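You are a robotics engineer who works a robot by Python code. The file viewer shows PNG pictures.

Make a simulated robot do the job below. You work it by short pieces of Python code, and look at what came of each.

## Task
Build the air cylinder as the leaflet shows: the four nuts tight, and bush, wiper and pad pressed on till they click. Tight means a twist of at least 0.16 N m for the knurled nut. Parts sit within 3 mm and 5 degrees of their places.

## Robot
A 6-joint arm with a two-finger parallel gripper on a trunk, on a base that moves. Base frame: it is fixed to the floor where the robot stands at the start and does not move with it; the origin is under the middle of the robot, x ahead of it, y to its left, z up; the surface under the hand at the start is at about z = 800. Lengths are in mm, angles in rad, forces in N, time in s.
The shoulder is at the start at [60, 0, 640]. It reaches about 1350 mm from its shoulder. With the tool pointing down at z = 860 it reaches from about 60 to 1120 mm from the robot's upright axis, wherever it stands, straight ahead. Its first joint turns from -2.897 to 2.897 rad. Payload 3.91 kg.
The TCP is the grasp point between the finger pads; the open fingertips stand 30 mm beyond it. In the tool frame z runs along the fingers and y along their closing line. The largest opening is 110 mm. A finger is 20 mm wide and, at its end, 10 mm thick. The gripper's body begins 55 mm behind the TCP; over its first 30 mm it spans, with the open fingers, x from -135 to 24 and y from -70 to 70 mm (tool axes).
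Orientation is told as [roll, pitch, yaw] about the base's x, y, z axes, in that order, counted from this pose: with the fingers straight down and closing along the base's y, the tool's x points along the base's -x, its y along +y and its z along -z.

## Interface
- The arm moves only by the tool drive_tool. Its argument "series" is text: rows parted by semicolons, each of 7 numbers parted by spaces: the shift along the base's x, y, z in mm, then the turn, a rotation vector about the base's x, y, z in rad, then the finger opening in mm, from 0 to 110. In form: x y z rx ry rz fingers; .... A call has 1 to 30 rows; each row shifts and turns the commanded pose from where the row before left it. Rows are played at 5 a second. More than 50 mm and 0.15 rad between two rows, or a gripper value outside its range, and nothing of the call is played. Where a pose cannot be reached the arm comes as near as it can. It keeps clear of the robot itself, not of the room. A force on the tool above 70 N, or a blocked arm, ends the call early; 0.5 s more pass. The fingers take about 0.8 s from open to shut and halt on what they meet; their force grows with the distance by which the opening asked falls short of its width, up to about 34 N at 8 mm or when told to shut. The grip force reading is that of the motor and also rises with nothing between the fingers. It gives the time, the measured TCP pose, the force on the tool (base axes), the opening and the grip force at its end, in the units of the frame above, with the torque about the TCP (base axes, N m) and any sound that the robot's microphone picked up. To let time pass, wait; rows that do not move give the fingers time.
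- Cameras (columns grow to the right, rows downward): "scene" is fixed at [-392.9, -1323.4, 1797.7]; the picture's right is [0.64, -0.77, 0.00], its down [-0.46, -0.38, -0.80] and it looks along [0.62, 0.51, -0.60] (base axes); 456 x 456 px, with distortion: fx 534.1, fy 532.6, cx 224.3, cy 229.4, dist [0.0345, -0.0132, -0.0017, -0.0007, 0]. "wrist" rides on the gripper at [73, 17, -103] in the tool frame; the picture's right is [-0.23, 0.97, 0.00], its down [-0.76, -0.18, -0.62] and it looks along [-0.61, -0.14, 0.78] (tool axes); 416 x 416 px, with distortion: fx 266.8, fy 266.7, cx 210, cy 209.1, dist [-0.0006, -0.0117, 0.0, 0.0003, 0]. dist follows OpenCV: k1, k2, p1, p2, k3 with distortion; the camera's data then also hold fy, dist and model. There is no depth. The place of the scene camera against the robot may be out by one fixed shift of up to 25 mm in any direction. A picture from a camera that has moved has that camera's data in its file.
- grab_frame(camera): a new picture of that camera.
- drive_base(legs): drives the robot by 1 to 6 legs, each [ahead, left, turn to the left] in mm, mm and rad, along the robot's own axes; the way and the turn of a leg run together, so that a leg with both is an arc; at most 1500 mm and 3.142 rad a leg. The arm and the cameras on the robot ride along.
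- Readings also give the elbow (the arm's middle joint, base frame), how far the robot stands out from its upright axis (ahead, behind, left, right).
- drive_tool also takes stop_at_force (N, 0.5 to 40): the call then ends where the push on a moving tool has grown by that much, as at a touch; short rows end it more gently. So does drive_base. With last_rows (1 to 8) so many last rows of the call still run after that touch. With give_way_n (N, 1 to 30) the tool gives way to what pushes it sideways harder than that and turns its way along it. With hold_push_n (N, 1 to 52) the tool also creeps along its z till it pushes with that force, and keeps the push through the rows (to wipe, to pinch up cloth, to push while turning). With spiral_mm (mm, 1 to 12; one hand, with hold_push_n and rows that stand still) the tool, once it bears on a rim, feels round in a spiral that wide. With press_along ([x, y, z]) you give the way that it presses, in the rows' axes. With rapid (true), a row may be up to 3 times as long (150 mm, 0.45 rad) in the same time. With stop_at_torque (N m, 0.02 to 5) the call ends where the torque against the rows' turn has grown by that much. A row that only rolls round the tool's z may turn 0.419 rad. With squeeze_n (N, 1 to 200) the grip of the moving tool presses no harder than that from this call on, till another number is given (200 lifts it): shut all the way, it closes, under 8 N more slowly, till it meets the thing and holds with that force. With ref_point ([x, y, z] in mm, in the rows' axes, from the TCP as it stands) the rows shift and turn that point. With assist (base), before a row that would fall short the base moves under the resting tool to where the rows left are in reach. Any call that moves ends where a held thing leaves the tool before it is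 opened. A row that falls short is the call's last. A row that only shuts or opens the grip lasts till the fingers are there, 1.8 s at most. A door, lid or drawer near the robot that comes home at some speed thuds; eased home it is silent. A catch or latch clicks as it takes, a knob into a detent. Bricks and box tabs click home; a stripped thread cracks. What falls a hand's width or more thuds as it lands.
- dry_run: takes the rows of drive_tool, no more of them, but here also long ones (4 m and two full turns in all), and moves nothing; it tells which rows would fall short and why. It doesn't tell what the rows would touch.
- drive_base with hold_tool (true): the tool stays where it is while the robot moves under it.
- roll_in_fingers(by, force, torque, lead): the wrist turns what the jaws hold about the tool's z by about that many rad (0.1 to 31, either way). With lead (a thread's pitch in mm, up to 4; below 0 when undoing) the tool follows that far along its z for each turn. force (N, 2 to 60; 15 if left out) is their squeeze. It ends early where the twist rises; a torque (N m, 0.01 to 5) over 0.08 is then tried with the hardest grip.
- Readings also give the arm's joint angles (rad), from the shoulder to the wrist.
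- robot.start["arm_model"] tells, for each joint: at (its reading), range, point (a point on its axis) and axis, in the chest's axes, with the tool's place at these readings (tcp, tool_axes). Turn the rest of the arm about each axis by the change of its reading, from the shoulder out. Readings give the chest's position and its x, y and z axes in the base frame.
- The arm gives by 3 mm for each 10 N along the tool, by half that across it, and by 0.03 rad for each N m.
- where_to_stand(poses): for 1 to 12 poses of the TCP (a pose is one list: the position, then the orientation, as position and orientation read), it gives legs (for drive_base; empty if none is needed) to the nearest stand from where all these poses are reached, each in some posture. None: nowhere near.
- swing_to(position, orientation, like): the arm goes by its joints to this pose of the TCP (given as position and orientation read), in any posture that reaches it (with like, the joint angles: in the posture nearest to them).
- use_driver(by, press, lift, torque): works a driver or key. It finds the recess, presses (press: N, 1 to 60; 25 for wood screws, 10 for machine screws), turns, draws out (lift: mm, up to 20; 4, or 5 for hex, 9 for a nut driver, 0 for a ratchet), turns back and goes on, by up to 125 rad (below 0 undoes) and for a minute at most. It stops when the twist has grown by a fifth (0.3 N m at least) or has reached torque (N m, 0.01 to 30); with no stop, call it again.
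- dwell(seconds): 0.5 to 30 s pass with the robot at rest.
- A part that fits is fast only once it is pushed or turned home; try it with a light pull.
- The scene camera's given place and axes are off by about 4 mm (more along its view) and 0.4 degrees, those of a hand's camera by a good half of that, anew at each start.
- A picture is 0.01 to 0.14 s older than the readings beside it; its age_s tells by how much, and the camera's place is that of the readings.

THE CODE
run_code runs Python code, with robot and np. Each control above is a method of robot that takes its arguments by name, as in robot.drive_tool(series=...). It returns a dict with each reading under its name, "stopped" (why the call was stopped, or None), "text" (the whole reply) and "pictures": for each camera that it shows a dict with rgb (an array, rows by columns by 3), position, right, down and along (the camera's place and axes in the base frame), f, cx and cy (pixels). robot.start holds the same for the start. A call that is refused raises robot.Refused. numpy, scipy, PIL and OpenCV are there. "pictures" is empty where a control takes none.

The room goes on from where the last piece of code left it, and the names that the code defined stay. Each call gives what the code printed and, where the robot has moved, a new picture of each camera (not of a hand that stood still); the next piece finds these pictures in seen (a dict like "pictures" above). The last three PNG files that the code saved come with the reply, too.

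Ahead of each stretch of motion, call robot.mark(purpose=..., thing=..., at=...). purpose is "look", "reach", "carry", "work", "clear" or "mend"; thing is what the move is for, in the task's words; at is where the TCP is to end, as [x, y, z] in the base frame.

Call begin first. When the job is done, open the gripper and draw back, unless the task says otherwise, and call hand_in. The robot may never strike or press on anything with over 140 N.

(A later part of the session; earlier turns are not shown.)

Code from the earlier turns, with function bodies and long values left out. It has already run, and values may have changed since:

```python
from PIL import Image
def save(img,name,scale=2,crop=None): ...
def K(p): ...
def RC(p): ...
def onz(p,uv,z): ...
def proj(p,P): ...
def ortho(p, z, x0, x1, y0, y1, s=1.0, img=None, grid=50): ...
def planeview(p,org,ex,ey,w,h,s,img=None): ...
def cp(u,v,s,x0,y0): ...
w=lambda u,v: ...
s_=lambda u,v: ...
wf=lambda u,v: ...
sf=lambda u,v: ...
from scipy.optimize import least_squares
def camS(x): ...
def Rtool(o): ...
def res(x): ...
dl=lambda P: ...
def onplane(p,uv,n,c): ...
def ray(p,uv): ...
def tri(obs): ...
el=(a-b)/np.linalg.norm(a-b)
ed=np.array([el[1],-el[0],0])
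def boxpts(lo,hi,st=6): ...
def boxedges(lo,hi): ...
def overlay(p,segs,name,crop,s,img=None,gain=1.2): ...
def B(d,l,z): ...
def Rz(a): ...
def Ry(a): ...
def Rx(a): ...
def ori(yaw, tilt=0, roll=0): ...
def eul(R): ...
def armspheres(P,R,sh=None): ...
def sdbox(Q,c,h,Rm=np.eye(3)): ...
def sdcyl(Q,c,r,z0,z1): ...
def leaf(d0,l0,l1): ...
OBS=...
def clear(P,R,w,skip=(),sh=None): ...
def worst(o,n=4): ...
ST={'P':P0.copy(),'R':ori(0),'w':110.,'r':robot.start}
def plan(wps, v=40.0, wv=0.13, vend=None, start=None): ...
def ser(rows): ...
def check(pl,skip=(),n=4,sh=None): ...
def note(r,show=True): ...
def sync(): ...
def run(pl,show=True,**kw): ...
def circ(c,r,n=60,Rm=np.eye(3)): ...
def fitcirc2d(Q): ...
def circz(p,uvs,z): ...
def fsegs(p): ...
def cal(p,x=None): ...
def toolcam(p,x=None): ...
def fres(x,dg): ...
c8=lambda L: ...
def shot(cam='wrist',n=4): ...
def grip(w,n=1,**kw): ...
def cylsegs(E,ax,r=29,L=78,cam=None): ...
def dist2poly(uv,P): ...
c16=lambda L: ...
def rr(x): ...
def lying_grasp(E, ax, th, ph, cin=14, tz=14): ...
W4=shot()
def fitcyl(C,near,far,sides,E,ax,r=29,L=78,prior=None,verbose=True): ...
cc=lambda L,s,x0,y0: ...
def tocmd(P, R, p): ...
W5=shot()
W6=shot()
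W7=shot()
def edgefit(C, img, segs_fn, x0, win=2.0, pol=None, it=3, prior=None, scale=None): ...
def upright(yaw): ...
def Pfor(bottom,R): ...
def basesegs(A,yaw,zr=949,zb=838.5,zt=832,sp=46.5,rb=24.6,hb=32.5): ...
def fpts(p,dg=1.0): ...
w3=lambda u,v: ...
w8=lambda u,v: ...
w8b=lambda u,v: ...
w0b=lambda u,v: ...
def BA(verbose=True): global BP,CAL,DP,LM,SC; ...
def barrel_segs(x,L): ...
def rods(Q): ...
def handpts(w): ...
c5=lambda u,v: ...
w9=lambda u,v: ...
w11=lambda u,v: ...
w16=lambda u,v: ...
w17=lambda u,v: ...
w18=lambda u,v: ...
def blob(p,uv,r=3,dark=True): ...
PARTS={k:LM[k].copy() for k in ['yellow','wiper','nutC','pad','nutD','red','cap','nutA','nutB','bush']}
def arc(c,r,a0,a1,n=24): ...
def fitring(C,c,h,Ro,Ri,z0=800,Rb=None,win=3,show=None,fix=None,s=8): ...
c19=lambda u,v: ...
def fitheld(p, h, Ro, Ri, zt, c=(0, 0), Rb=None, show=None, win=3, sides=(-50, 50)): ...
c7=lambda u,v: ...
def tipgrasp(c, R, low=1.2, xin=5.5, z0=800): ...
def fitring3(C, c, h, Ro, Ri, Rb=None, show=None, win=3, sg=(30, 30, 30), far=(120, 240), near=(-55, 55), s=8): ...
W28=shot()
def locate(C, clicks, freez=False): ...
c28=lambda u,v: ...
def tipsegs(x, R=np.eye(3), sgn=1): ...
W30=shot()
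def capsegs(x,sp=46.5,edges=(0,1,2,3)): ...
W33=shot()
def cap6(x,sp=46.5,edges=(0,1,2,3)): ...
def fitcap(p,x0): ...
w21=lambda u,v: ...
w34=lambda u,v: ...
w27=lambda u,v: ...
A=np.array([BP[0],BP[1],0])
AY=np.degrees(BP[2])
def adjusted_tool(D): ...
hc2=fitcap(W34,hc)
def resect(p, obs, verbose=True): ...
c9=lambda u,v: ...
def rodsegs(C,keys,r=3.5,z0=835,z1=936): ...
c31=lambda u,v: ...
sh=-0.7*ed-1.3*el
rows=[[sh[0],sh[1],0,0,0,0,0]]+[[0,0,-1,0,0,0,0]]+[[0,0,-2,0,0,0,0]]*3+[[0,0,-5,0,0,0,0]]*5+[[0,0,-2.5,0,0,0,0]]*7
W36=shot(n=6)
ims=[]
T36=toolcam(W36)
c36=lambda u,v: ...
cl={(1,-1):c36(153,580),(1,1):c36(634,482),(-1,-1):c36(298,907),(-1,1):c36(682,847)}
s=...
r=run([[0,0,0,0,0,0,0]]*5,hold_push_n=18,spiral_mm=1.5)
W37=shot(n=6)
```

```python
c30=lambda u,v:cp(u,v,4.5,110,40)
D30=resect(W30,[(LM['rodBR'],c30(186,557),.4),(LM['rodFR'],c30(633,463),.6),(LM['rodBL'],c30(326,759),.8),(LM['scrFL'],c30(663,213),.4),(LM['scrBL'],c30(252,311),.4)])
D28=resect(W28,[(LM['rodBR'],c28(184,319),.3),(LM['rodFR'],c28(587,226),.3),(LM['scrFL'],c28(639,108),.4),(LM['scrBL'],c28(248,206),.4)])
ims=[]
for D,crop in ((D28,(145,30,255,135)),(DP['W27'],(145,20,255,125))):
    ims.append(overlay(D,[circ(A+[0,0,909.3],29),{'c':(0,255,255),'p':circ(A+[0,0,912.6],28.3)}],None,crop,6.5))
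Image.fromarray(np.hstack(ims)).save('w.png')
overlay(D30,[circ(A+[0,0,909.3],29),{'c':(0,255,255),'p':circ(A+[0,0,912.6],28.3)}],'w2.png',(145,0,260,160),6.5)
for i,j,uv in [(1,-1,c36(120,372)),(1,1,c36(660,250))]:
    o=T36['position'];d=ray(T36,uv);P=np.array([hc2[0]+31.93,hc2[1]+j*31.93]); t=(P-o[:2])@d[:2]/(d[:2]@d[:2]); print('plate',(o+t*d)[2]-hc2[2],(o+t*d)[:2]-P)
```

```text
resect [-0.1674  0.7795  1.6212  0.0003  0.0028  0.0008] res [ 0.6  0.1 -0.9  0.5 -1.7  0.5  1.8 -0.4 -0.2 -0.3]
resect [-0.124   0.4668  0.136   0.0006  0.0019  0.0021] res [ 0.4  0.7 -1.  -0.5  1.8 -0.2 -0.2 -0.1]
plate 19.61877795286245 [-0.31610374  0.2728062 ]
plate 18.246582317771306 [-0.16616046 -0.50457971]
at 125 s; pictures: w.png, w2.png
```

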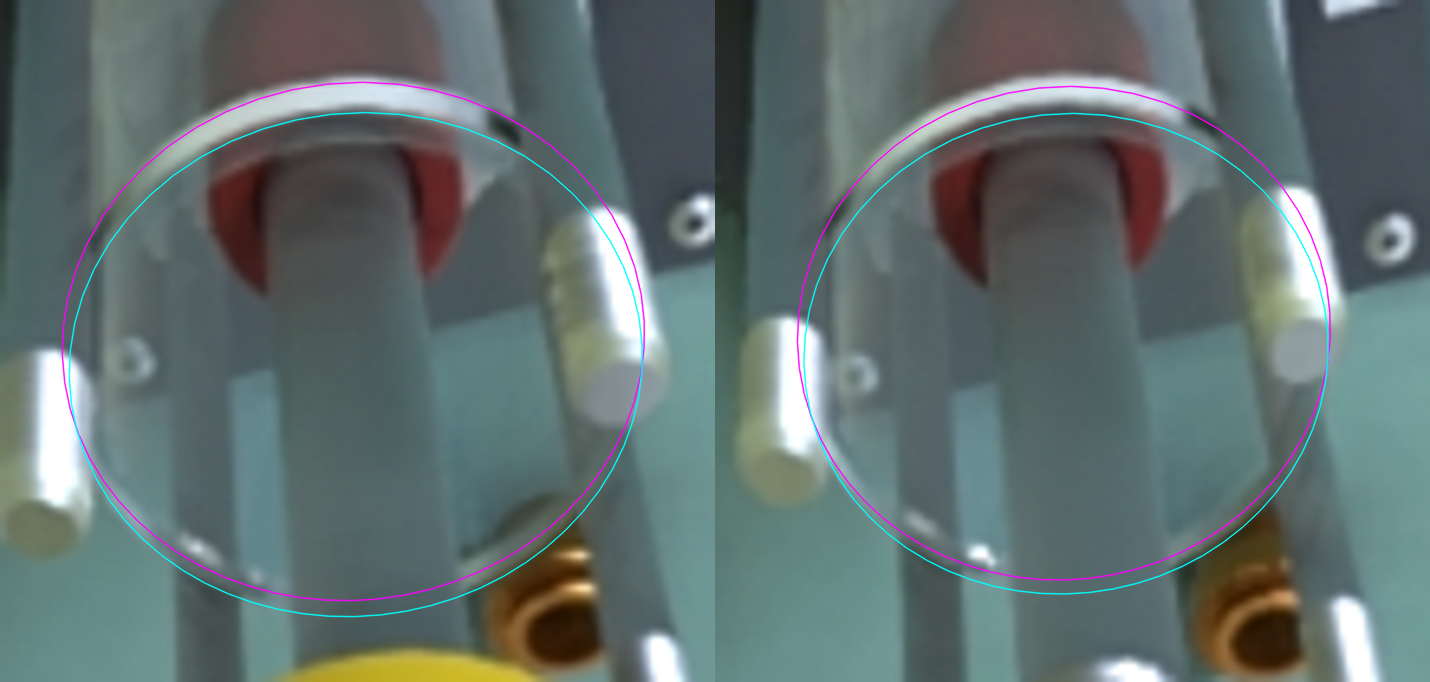

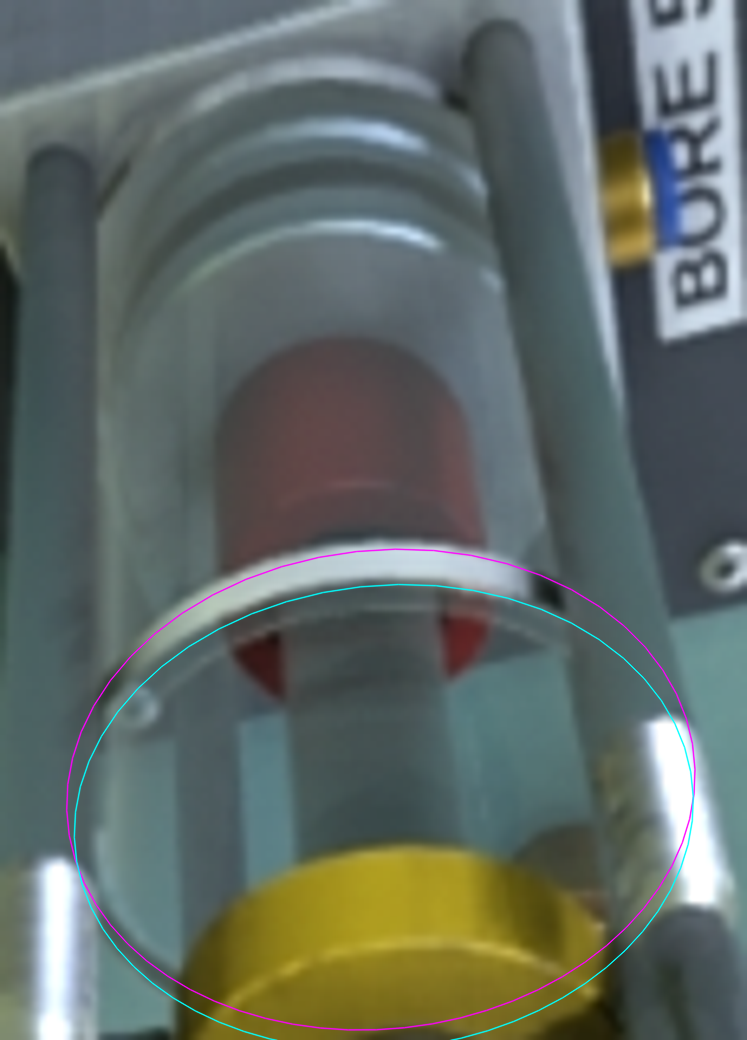

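```python
ims=[]
for D,k in ((D28,'BR'),(D28,'FR'),(D30,'BR'),(DP['W27'],'FR')):
    c=LM['rod'+k]*[1,1,0]; u=proj(D,c+[0,0,941])[0].astype(int)
    ims.append(overlay(D,[circ(c+[0,0,949.3],2.9),{'c':(0,255,255),'p':circ(c+[0,0,932.6],3.9)},{'c':(255,0,0),'p':circ(c+[0,0,929.6],3.9)}],None,(u[0]-14,u[1]-28,u[0]+14,u[1]+24),12,gain=1.0))
Image.fromarray(np.hstack(ims)).save('w.png')
overlay(W37,[],'w2.png',(120,105,275,185),8,gain=1.2);
```

```text
at 125 s; pictures: w.png, w2.png
```

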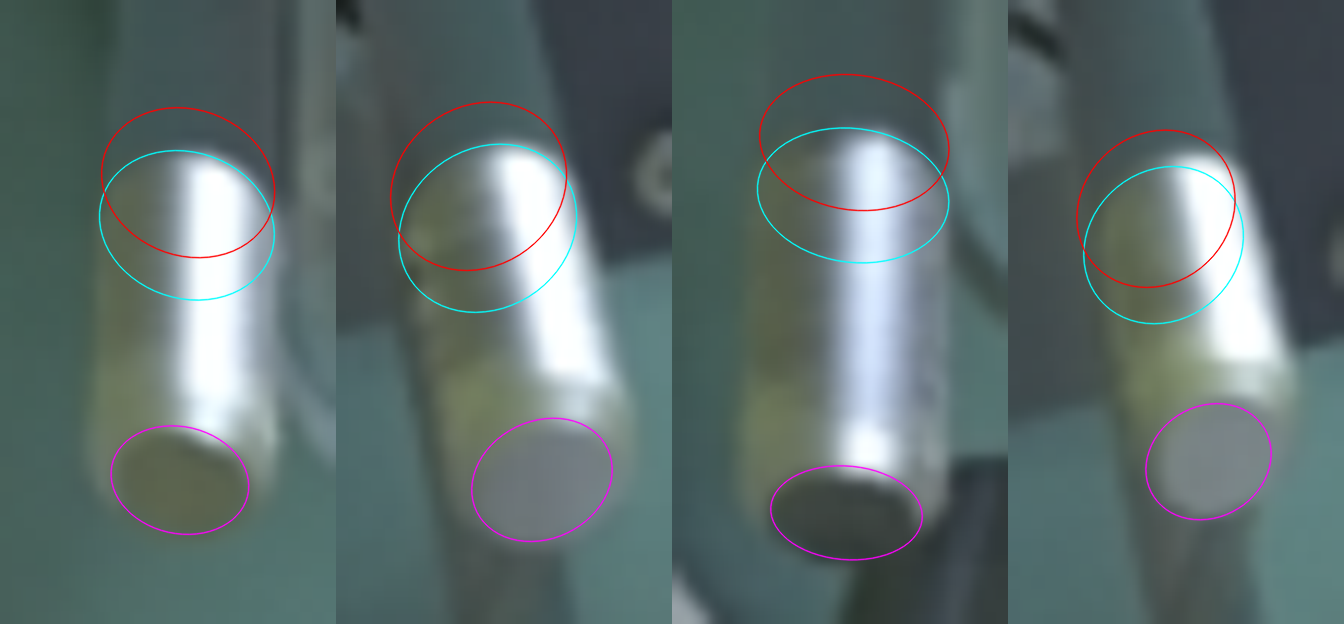

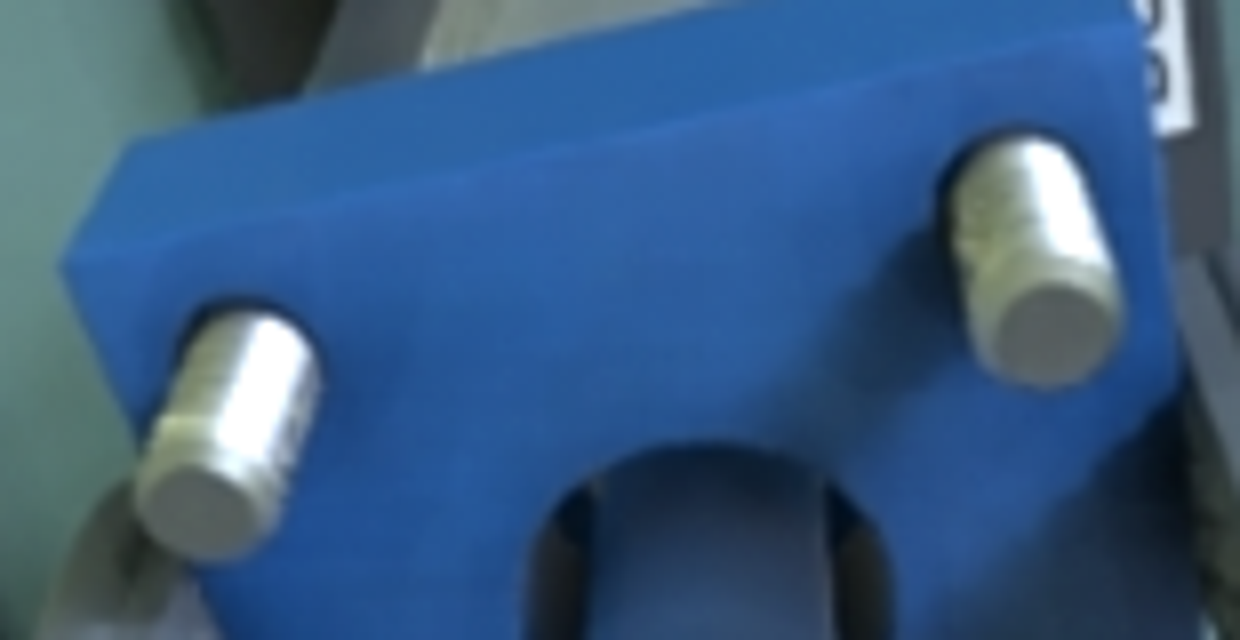

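```python
ZC=932.6
OBS['assy']=lambda Q:np.min([rods(Q),sdbox(Q,A+[0,0,866],np.array([32,32,66.6]),Rz(BP[2])),sdcyl(Q,A,8,800,975)],0)
RF=ori(AY); bush=PARTS['bush']; G=ST['P'].copy()
robot.mark(purpose='clear',thing='blue end cap',at=(G+[0,0,60]).tolist())
r=grip(76)
pl=plan([(G+[0,0,42],ST['R'],76),(G+[5,25,68],ori(50),70),(np.r_[bush[:2]+[-3,-10],985],ori(0),55),(np.r_[bush[:2],888],RF,48)],v=[24,30,35,35],wv=.145)
if check(pl)>4:
    robot.mark(purpose='reach',thing='bush',at=pl['Q'][-1].tolist())
    r=run(pl); W38=shot(n=6); C38=cal(W38); overlay(C38,[],'w.png',(165,95,255,185),10)
    S=shot('scene',8); save(np.clip(S['rgb']*1.4,0,255).astype(np.uint8),'s.png',10,(130,160,210,245))
```

```text
t 126.0 P [549.6, -333.9, 947.2] o [0.004, -0.001, 1.193] F [0.0, -1.0, 0.3] M [0.04, -0.01, -0.01] w 76.4 g 0.0 | stop: None {'mean force': [0.14, 0.37, -0.49], "joints allow a turn about the tool's z of": [4.712, -1.222]}
   meas-cmd [ 0.   0.7 -1.7] [0.0017 0.0015 0.    ]
15 rows; clear [('assy/fing', 5.5), ('assy/body', 37.9), ('table/fing', 58.0), ('assy/box', 62.6)]
t 129.8 P [582.4, -209.0, 887.2] o [-0.004, 0.007, -0.37] F [-0.1, 0.3, 0.6] M [0.02, 0.05, -0.02] w 47.5 g 0.0 | stop: None {"joints allow a turn about the tool's z of": [2.967, -2.967]}
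   meas-cmd [ 0.87  0.5  -0.8 ] [-0.0012  0.008   0.003 ]
   cam-tcp [ 581.23 -208.6   884.86] minus cmd [-0.3   0.9  -3.14] minus reading [-1.17  0.4  -2.34] rot [-0.0034  0.0094  0.0001]
at 130 s; pictures: scene, wrist, w.png, s.png
```

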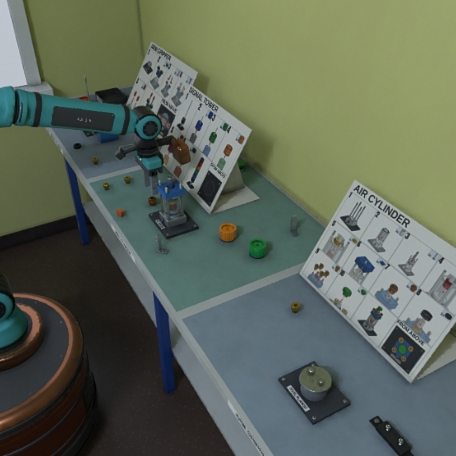

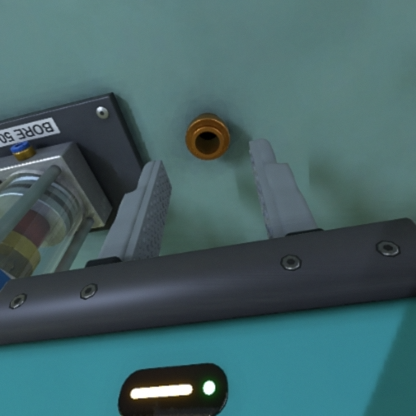

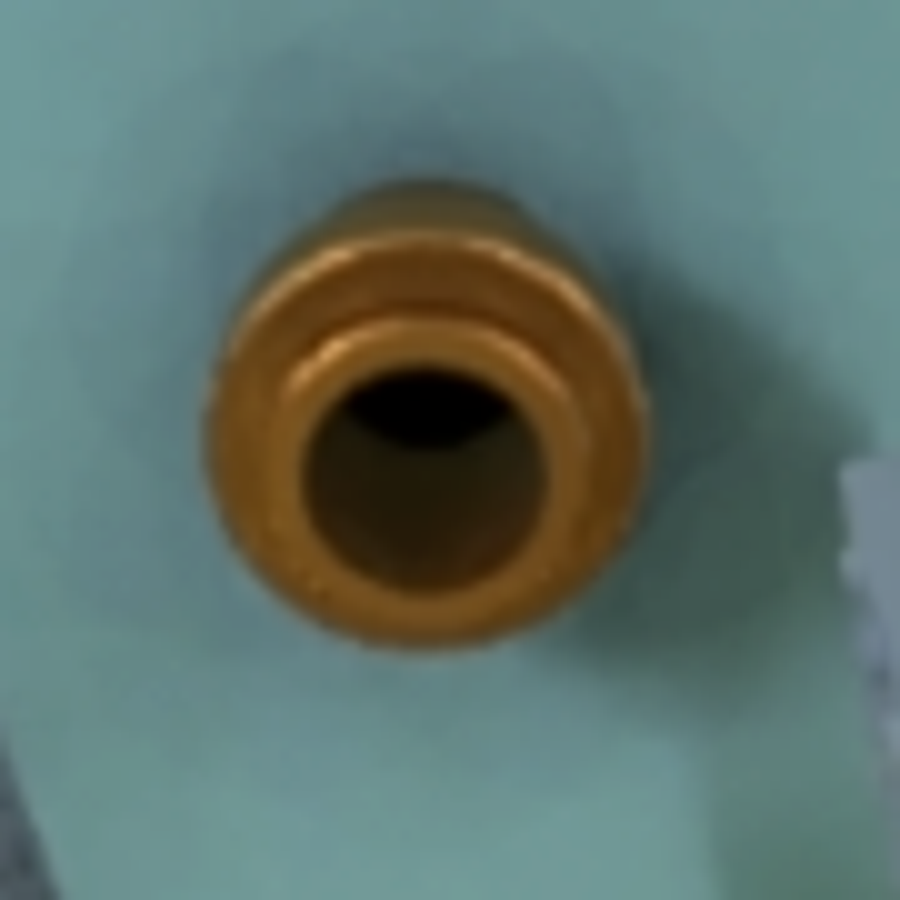

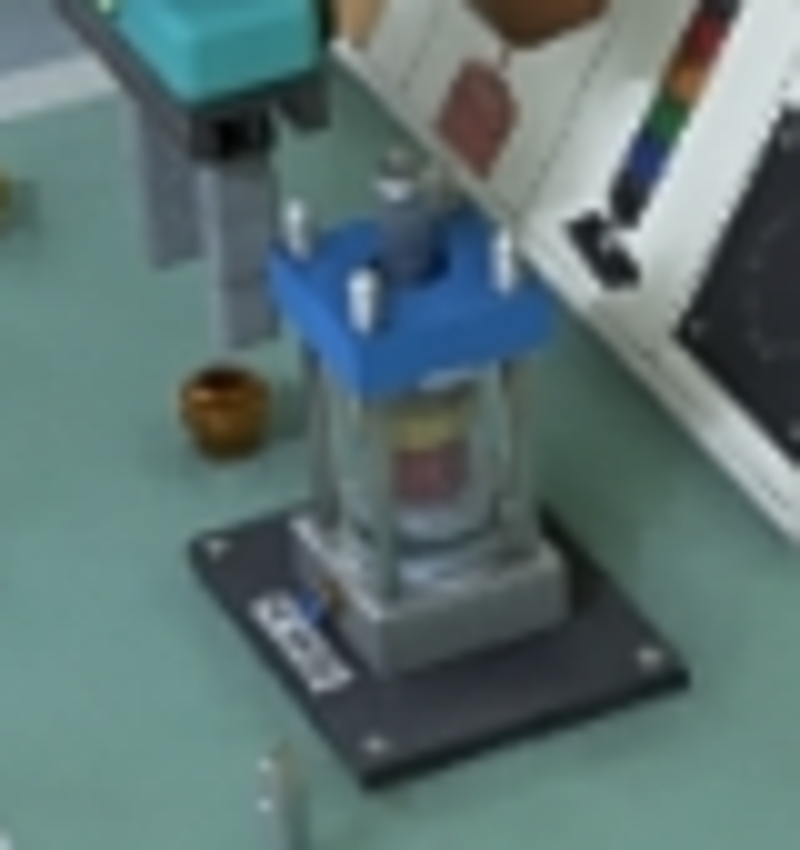

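```python
c38=lambda u,v:cp(u,v,10,165,95)
inner=[c38(*q) for q in [(302,480),(340,400),(425,366),(510,398),(549,480),(512,562),(425,594),(340,562)]]
neck=[c38(*q) for q in [(280,395),(335,335),(425,312),(520,337),(570,395)]]
fl_far=[c38(*q) for q in [(202,440),(235,555),(320,630),(425,657),(540,622),(620,545),(651,430)]]
fl_near=[c38(*q) for q in [(235,330),(320,252),(430,228),(540,254),(615,325)]]
bot=[c38(*q) for q in [(350,198),(430,178),(505,197)]]
for z in (821,823,825): print('inner',circz(C38,inner,z))
for z in (816,818,820): print('flange',circz(C38,fl_far+fl_near,z))
def prof(c,pr): return [circ([c[0],c[1],z],r) for r,z in pr]
cB=circz(C38,inner,823)[0]
pr=[(8.4,823),(11,823),(15,818.5),(15,814),(12,800)]
a=overlay(C38,prof(cB,pr),None,(175,105,240,170),9)
u=proj(D28,np.r_[cB[:2],812])[0].astype(int); b=overlay(D28,prof(cB,pr),None,(u[0]-20,u[1]-20,u[0]+19,u[1]+19),15,gain=1.5); c=overlay(D28,[],None,(u[0]-20,u[1]-20,u[0]+19,u[1]+19),15,gain=1.5)
Image.fromarray(np.hstack([a,b,c])).save('w.png')
D11=DP['W11']; u=proj(D11,np.r_[cB[:2],812])[0].astype(int); b=overlay(D11,prof(cB,pr),None,(u[0]-22,u[1]-22,u[0]+22,u[1]+22),14,gain=1.5); c=overlay(D11,[],None,(u[0]-22,u[1]-22,u[0]+22,u[1]+22),14,gain=1.5)
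Image.fromarray(np.hstack([b,c])).save('w2.png')
overlay(C38,[],'w3.png',(0,130,125,300),6,gain=1.3);
```

```text
inner (array([ 581.59, -210.24,  821.  ]), np.float64(16.43), 0.06)
inner (array([ 580.85, -209.7 ,  823.  ]), np.float64(16.23), 0.06)
inner (array([ 580.12, -209.16,  825.  ]), np.float64(16.03), 0.06)
flange (array([ 581.5 , -210.27,  816.  ]), np.float64(30.92), 0.15)
flange (array([ 580.79, -209.75,  818.  ]), np.float64(30.56), 0.15)
flange (array([ 580.08, -209.23,  820.  ]), np.float64(30.2), 0.15)
at 130 s; pictures: w.png, w2.png, w3.png
```

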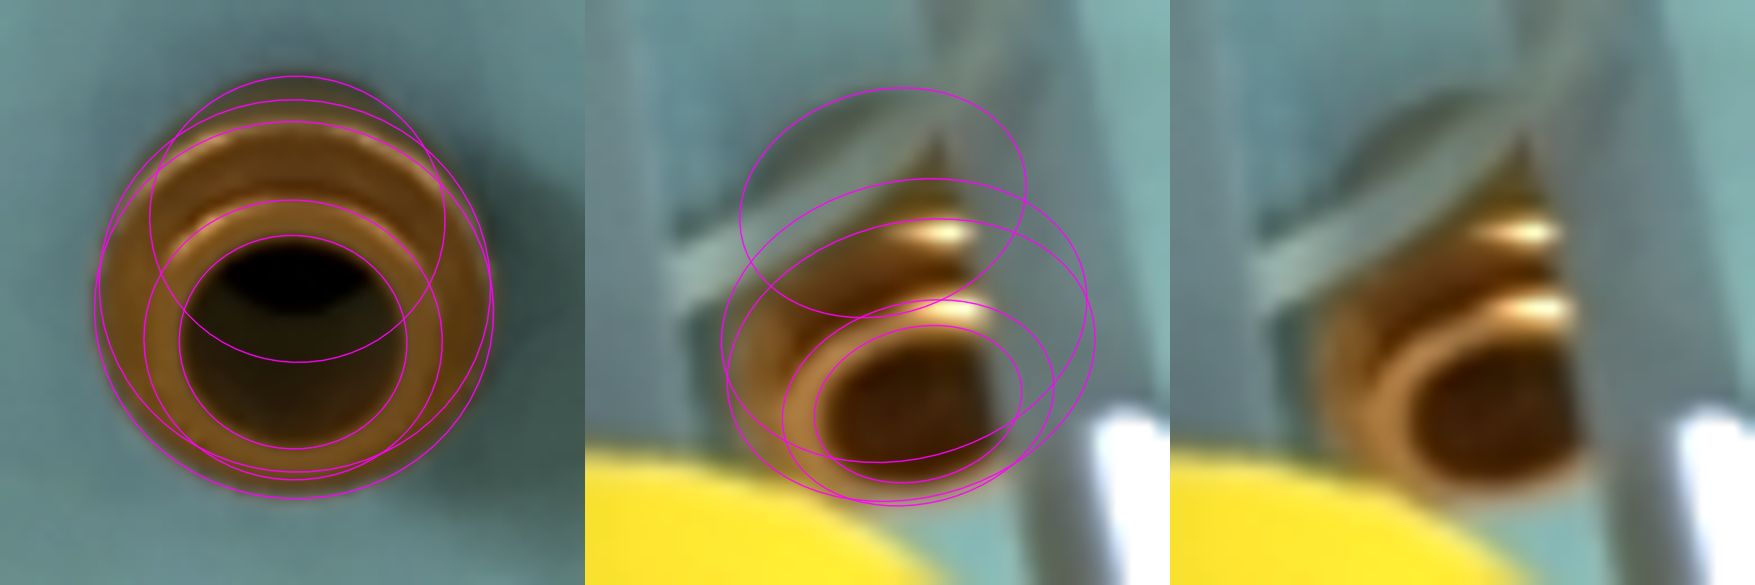

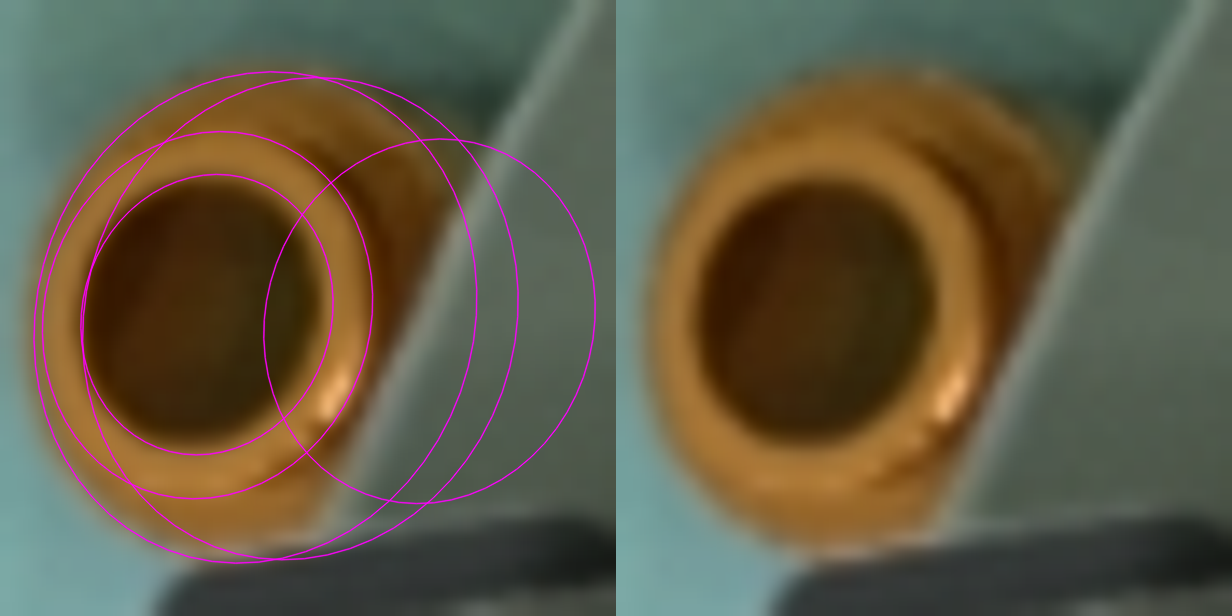

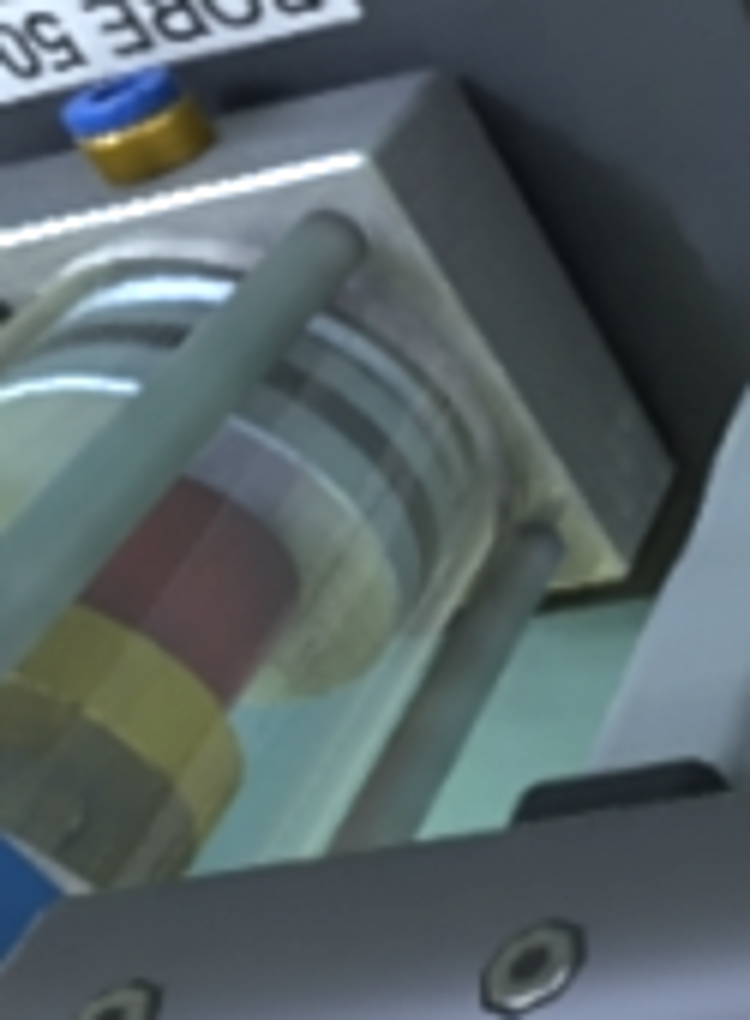

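```python
cB=np.array([581.0,-209.8]); Pg=np.r_[cB,818.5+30]; Pc,Rc=tocmd(Pg,RF,W38)
robot.mark(purpose='reach',thing='bush',at=Pg.tolist())
r=run(plan([(Pc+[0,0,9],Rc,25.5)],v=16))
W39=shot(); T39=toolcam(W39); C39=cal(W39)
def fitbush(C,c,show=None,z=823.3,win=3):
    def segs(x):
        v=np.array(C['position'])[:2]-x[:2]; a=np.degrees(np.arctan2(v[1],v[0]))
        return [circ(x,8.15,24),arc(x-[0,0,5],15.2,a+140,a+220,12),arc(x-[0,0,5],15.2,a-50,a+50,12),arc(x-[0,0,23.3],12,a-30,a+30,8)]
    x0=np.r_[c[:2],z]; x,n,e=edgefit(C,C['rgb'],segs,x0,win=win,it=3,prior=lambda x:(x-x0)/np.array([9,9,.7])); print('bush',x.round(2),n,e)
    if show: u=proj(C,x)[0].astype(int); overlay(C,segs(x),show,(u[0]-50,u[1]-55,u[0]+50,u[1]+40),8)
    return x
xb=fitbush(C39,cB,'w.png'); print('in tool',W39['Rt'].T@(xb-W39['tcp']))
```

```text
t 130.9 P [581.4, -208.4, 860.7] o [0.003, -0.004, -0.371] F [-1.5, -0.7, -0.2] M [-0.03, 0.02, 0.0] w 25.3 g 0.1 | stop: None {"joints allow a turn about the tool's z of": [2.967, -2.967]}
   meas-cmd [0.1  2.3  0.06] [-0.002   0.0046  0.002 ]
   cam-tcp [ 581.34 -211.03  859.77] minus cmd [ 0.04 -0.33 -0.87] minus reading [-0.06 -2.63 -0.93] rot [0.0011 0.0037 0.001 ]
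bush [ 581.69 -211.53  822.71] 56 0.17409379258959365
in tool [-0.37035841 -0.57674386 37.05195084]
at 131 s; pictures: scene, wrist, w.png
```

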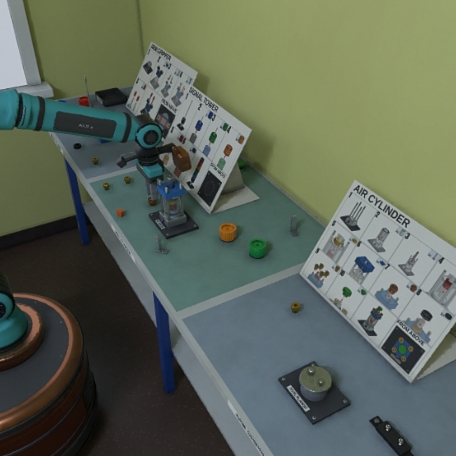

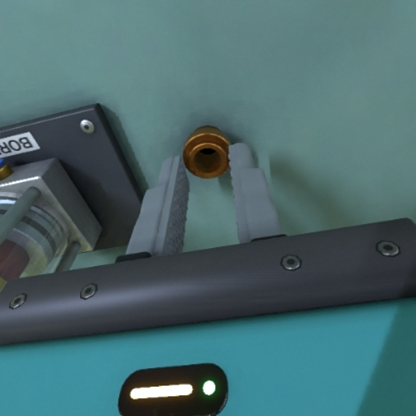

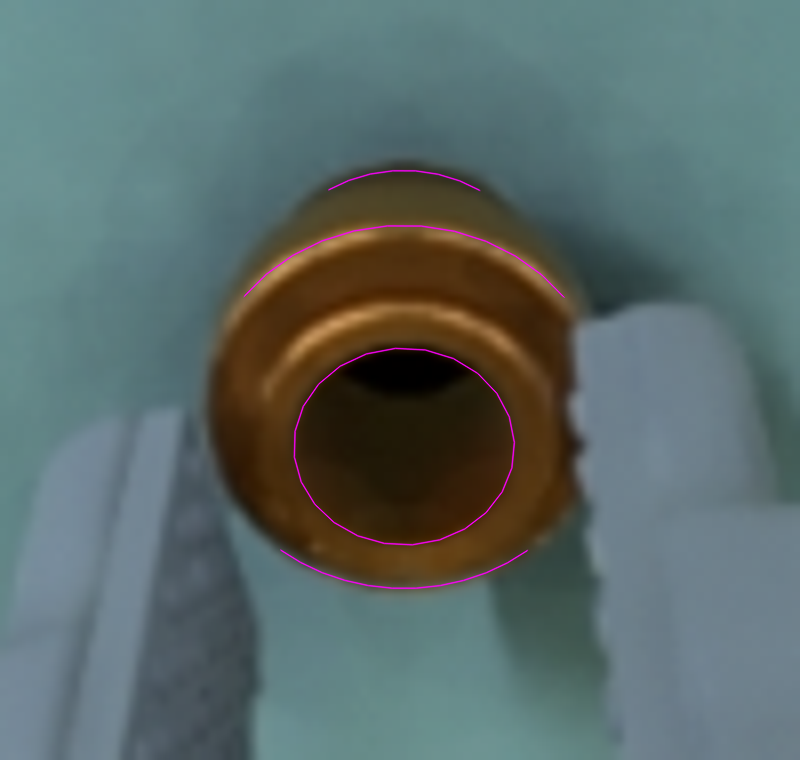

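```python
sh=W39['Rt']@np.array([-0.3,-0.5,0])
r=run([[sh[0],sh[1],-4,0,0,0,25.3],[0,0,-3,0,0,0,25.3]]+[[0,0,-1.5,0,0,0,25.3]]*6,stop_at_force=3)
r=grip(0)
W40=shot(n=6); xb=fitbush(cal(W40),xb,'w.png'); hb=W40['Rt'].T@(xb-W40['tcp']); print('in tool',hb)
```

```text
t 132.4 P [580.8, -210.7, 851.2] o [0.003, -0.004, -0.371] F [-0.2, -0.2, 0.5] M [-0.04, 0.02, 0.03] w 25.5 g 0.6 | stop: stopped in row 5: the force on the tool changed by as much as was asked; the commanded pose now lies on the row's line, as far along as the tool got {"joints allow a turn about the tool's z of": [2.967, -2.967], 'stopped in row 5': "the force on the tool changed by as much as was asked; the commanded pose now lies on the row's line, as far along as the tool got"}
   meas-cmd [0. 0. 0.] [0. 0. 0.]
t 133.2 P [581.1, -210.5, 851.4] o [0.003, -0.002, -0.371] F [-1.1, 0.3, 0.8] M [0.01, 0.02, 0.0] w 20.8 g 34.1 | stop: None {'mean force': [-0.66, 0.04, 1.16], "joints allow a turn about the tool's z of": [2.967, -2.967]}
   meas-cmd [0.3 0.2 0.2] [ 0.0007  0.0019 -0.    ]
   cam-tcp [ 582.29 -210.68  850.34] minus cmd [ 1.49  0.02 -0.86] minus reading [ 1.19 -0.18 -1.06] rot [ 0.0013  0.0008 -0.0004]
bush [ 582.67 -210.37  822.81] 50 0.20852691037194812
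in tool [-0.17127364  0.31592168 27.52439285]
at 133 s; pictures: scene, wrist, w.png
```

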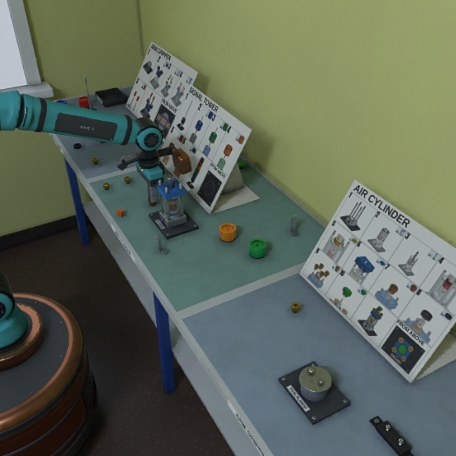

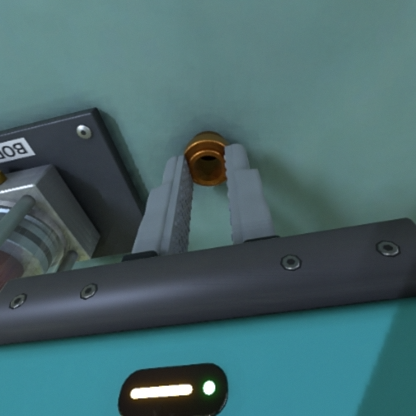

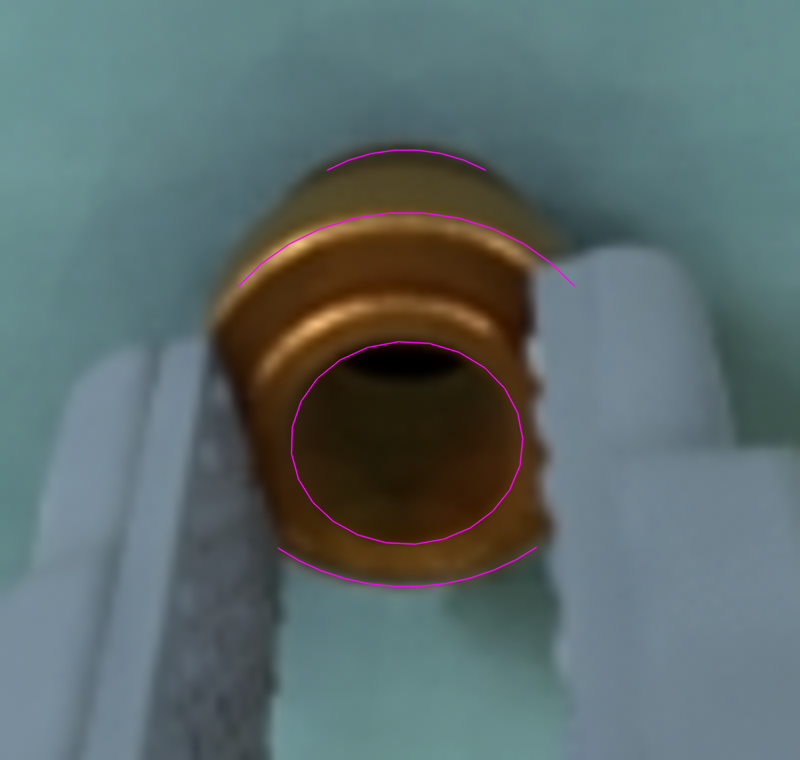

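```python
G=ST['P'].copy()
robot.mark(purpose='carry',thing='bush',at=[A[0],A[1],1040.])
r=run(plan([(G+[0,0,40],)],v=16))
W41=shot(n=6)
a=overlay(W40,[],None,(170,115,250,200),8);b=overlay(W41,[],None,(170,115,250,200),8);Image.fromarray(np.hstack([a,b])).save('w.png')
```

```text
t 134.6 P [581.8, -210.6, 891.3] o [0.003, -0.002, -0.371] F [0.6, -0.8, -0.6] M [0.0, -0.02, 0.01] w 20.8 g 33.7 | stop: None {"joints allow a turn about the tool's z of": [2.967, -2.967]}
   meas-cmd [1.  0.1 0.1] [0.0007 0.0019 0.    ]
   cam-tcp [ 580.76 -210.37  890.03] minus cmd [-0.04  0.33 -1.17] minus reading [-1.04  0.23 -1.27] rot [ 0.0028 -0.0001 -0.001 ]
at 135 s; pictures: scene, wrist, w.png
```

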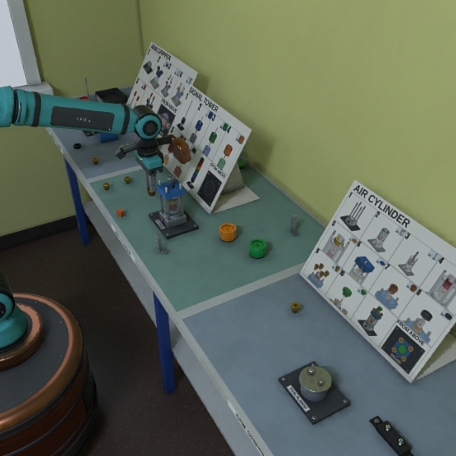

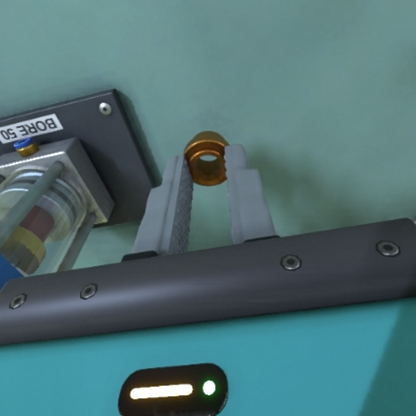

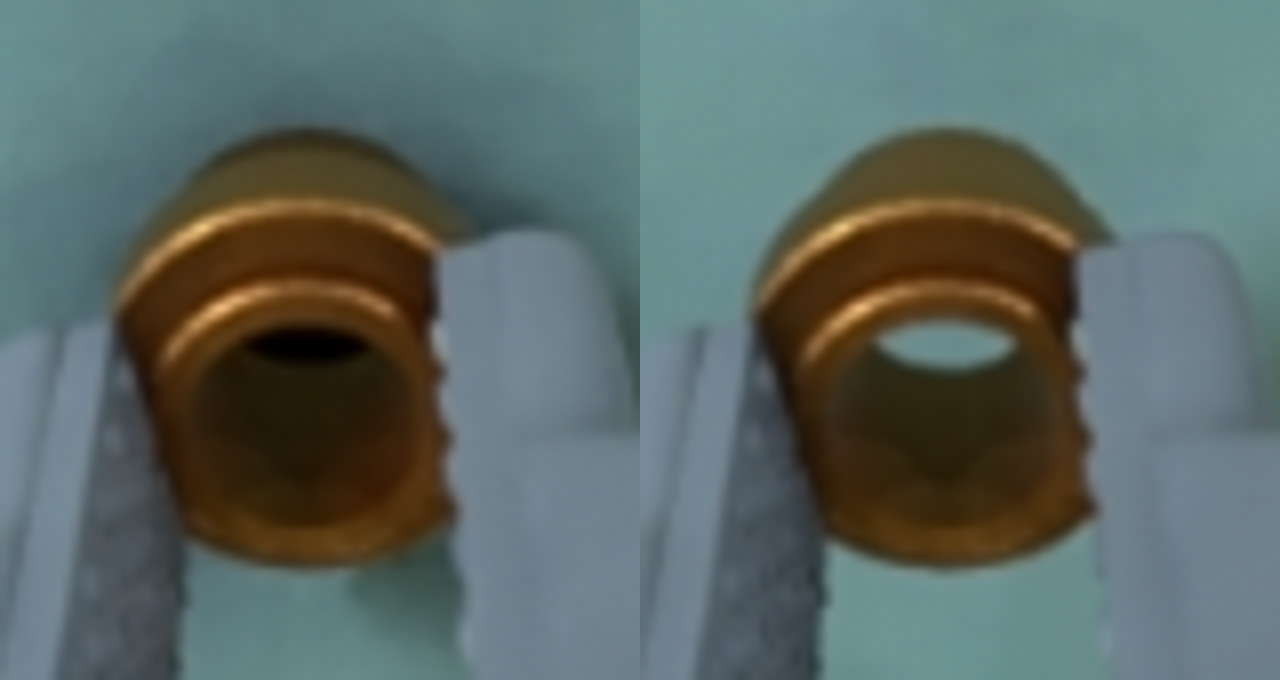

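```python
G=ST['P'].copy(); tgt=np.r_[A[:2]+[-0.5,0],1031.]
pl=plan([(G+[-3,-10,95],),(np.r_[A[:2]+[10,40],1050.],),(tgt+[0,0,18],),(tgt,)],v=[35,35,22,10])
pl2=dict(pl);pl2['W']=pl['W']*0+21; check(pl2); print(np.round(pl['Q']-[A[0],A[1],51],0).T)
r=run(pl); W42=shot(n=8); C42=cal(W42)
def topsegs(A_=None):
    return capsegs(np.r_[A[:2],ZC,BP[2],4.2,12.2,31.93])[0:1]+capsegs(np.r_[A[:2],ZC,BP[2],4.2,12.2,31.93])[5:]+[circ(LM['rod'+k],2.9,12) for k in('FL','FR','BL','BR')]
a=overlay(C42,topsegs()+[circ(A+[0,0,962.3],8)],None,(150,70,270,200),6);b=overlay(W42,[],None,(150,70,270,200),6);Image.fromarray(np.hstack([a,b])).save('w.png')
```

```text
11 rows; clear [('assy/fing', 26.1), ('assy/body', 42.5), ('assy/box', 67.7), ('leafST/box', 77.8)]
[[ 31.  30.  29.  26.  19.  12.   5.  -0.  -0.  -0.  -0.]
 [122. 119. 115. 104.  77.  47.  21.   1.   0.   0.   0.]
 [860. 892. 924. 952. 981. 998. 999. 998. 993. 984. 980.]]
t 137.1 P [549.8, -334.5, 1030.6] o [0.007, -0.002, -0.372] F [0.4, 0.7, 0.1] M [0.01, -0.02, -0.02] w 20.8 g 34.2 | stop: None {"joints allow a turn about the tool's z of": [3.142, -2.793]}
   meas-cmd [ 0.6  -1.64 -0.4 ] [ 0.0045  0.0004 -0.001 ]
   cam-tcp [ 550.78 -335.1  1030.5 ] minus cmd [ 1.58 -2.25 -0.5 ] minus reading [ 0.98 -0.6  -0.1 ] rot [ 0.0022  0.0007 -0.0007]
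at 137 s; pictures: scene, wrist, w.png
```

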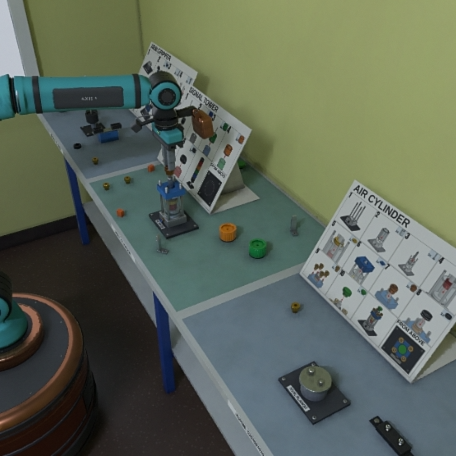

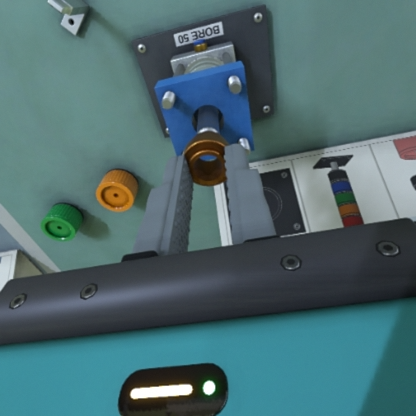

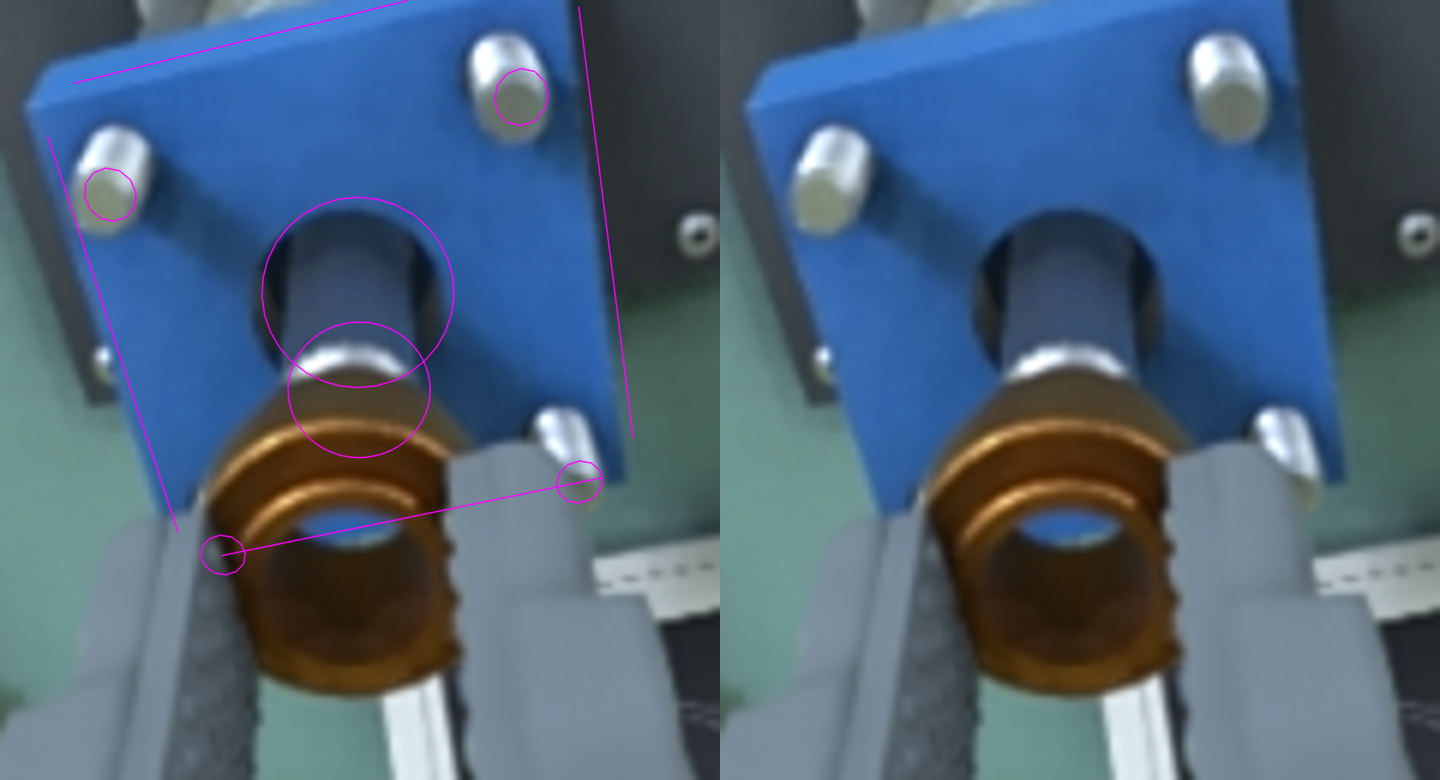

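```python
c42=lambda u,v:cp(u,v,6,150,70)
ax42=locate(C42,{'FR':c42(102,207),'FL':c42(513,112)},True)
def fitcaptop(C,a0,edges=(0,1,3),z=None,win=3,rng=((5,95),)):
    z=ZC if z is None else z
    def segs(x):
        s=capsegs(np.r_[x[:3],x[3],4.2,12.2,31.93],edges=edges); return s[5:]
    x0=np.r_[a0[:2],z,BP[2]]; x,n,e=edgefit(C,C['rgb'],segs,x0,win=win,it=3,scale=[1,1,1,.02],prior=lambda x:(x-x0)/np.array([5,5,1,.02])); print('cap',x.round(2),n,round(e,2)); return x
print('hole',circz(C42,[c42(*q) for q in [(252,300),(275,240),(348,209),(420,238),(444,300),(262,350),(435,345)]],ZC+ax42[2]))
print('shoulder near pt',onz(C42,c42(349,343),962.3+ax42[2]))
v=(np.array(C42['position'])-A)*[1,1,0];v/=np.linalg.norm(v)
rodc=onz(C42,c42(349,343),962.3+ax42[2])-8*v; print('rod centre',rodc)
bc=W42['tcp']+W42['Rt']@(hb+[0,0,23.3]); print('bush bottom',bc,'to rod',dl(rodc-bc),'to axis',dl(np.r_[ax42[:2],0]-bc))
```

```text
axis [ 550.25 -334.34    0.44] off [ 0.54 -1.49] res [ 0.1  0.2 -0.1 -0.2]
hole (array([ 550.05, -334.66,  933.04]), np.float64(24.67), 0.11)
shoulder near pt [ 544.2506839  -330.5298448   962.74177332]
rod centre [ 550.93177556 -334.9301873   962.74177332]
bush bottom [ 551.26612567 -334.68927159  979.68003259] to rod [ -0.22089297  -0.34790325 -16.93825927] to axis [  -1.07408793   -0.05789621 -979.68003259]
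at 137 s; pictures: none, as the robot has not moved
```

```python
sh=-0.55*ed-0.2*el
rows=[[sh[0],sh[1],-5,0,0,0,0],[0,0,-5,0,0,0,0]]+[[0,0,-2.5,0,0,0,0]]*4+[[0,0,-5,0,0,0,0]]*2+[[-.4*ed[0],-.4*ed[1],-5,0,0,0,0]]+[[0,0,-5,0,0,0,0]]*1+[[0,0,-2.5,0,0,0,0]]*10
r=run(rows,stop_at_force=7); print(r.get('heard'))
W43=shot(n=6); overlay(W43,[],'w.png',(130,70,290,240),5.5);
```

```text
t 140.7 P [550.5, -332.0, 983.6] o [0.005, -0.003, -0.372] F [0.7, -1.4, -0.9] M [-0.05, 0.0, 0.01] w 20.8 g 34.3 | stop: stopped in row 16: the force on the tool changed by as much as was asked; the commanded pose now lies on the row's line, as far along as the tool got {"joints allow a turn about the tool's z of": [3.142, -2.793], 'stopped in row 16': "the force on the tool changed by as much as was asked; the commanded pose now lies on the row's line, as far along as the tool got"}
   meas-cmd [0. 0. 0.] [0. 0. 0.]
None
   cam-tcp [ 548.31 -332.64  983.69] minus cmd [-2.19 -0.64  0.09] minus reading [-2.19 -0.64  0.09] rot [0.0004 0.0004 0.0006]
at 141 s; pictures: scene, wrist, w.png
```

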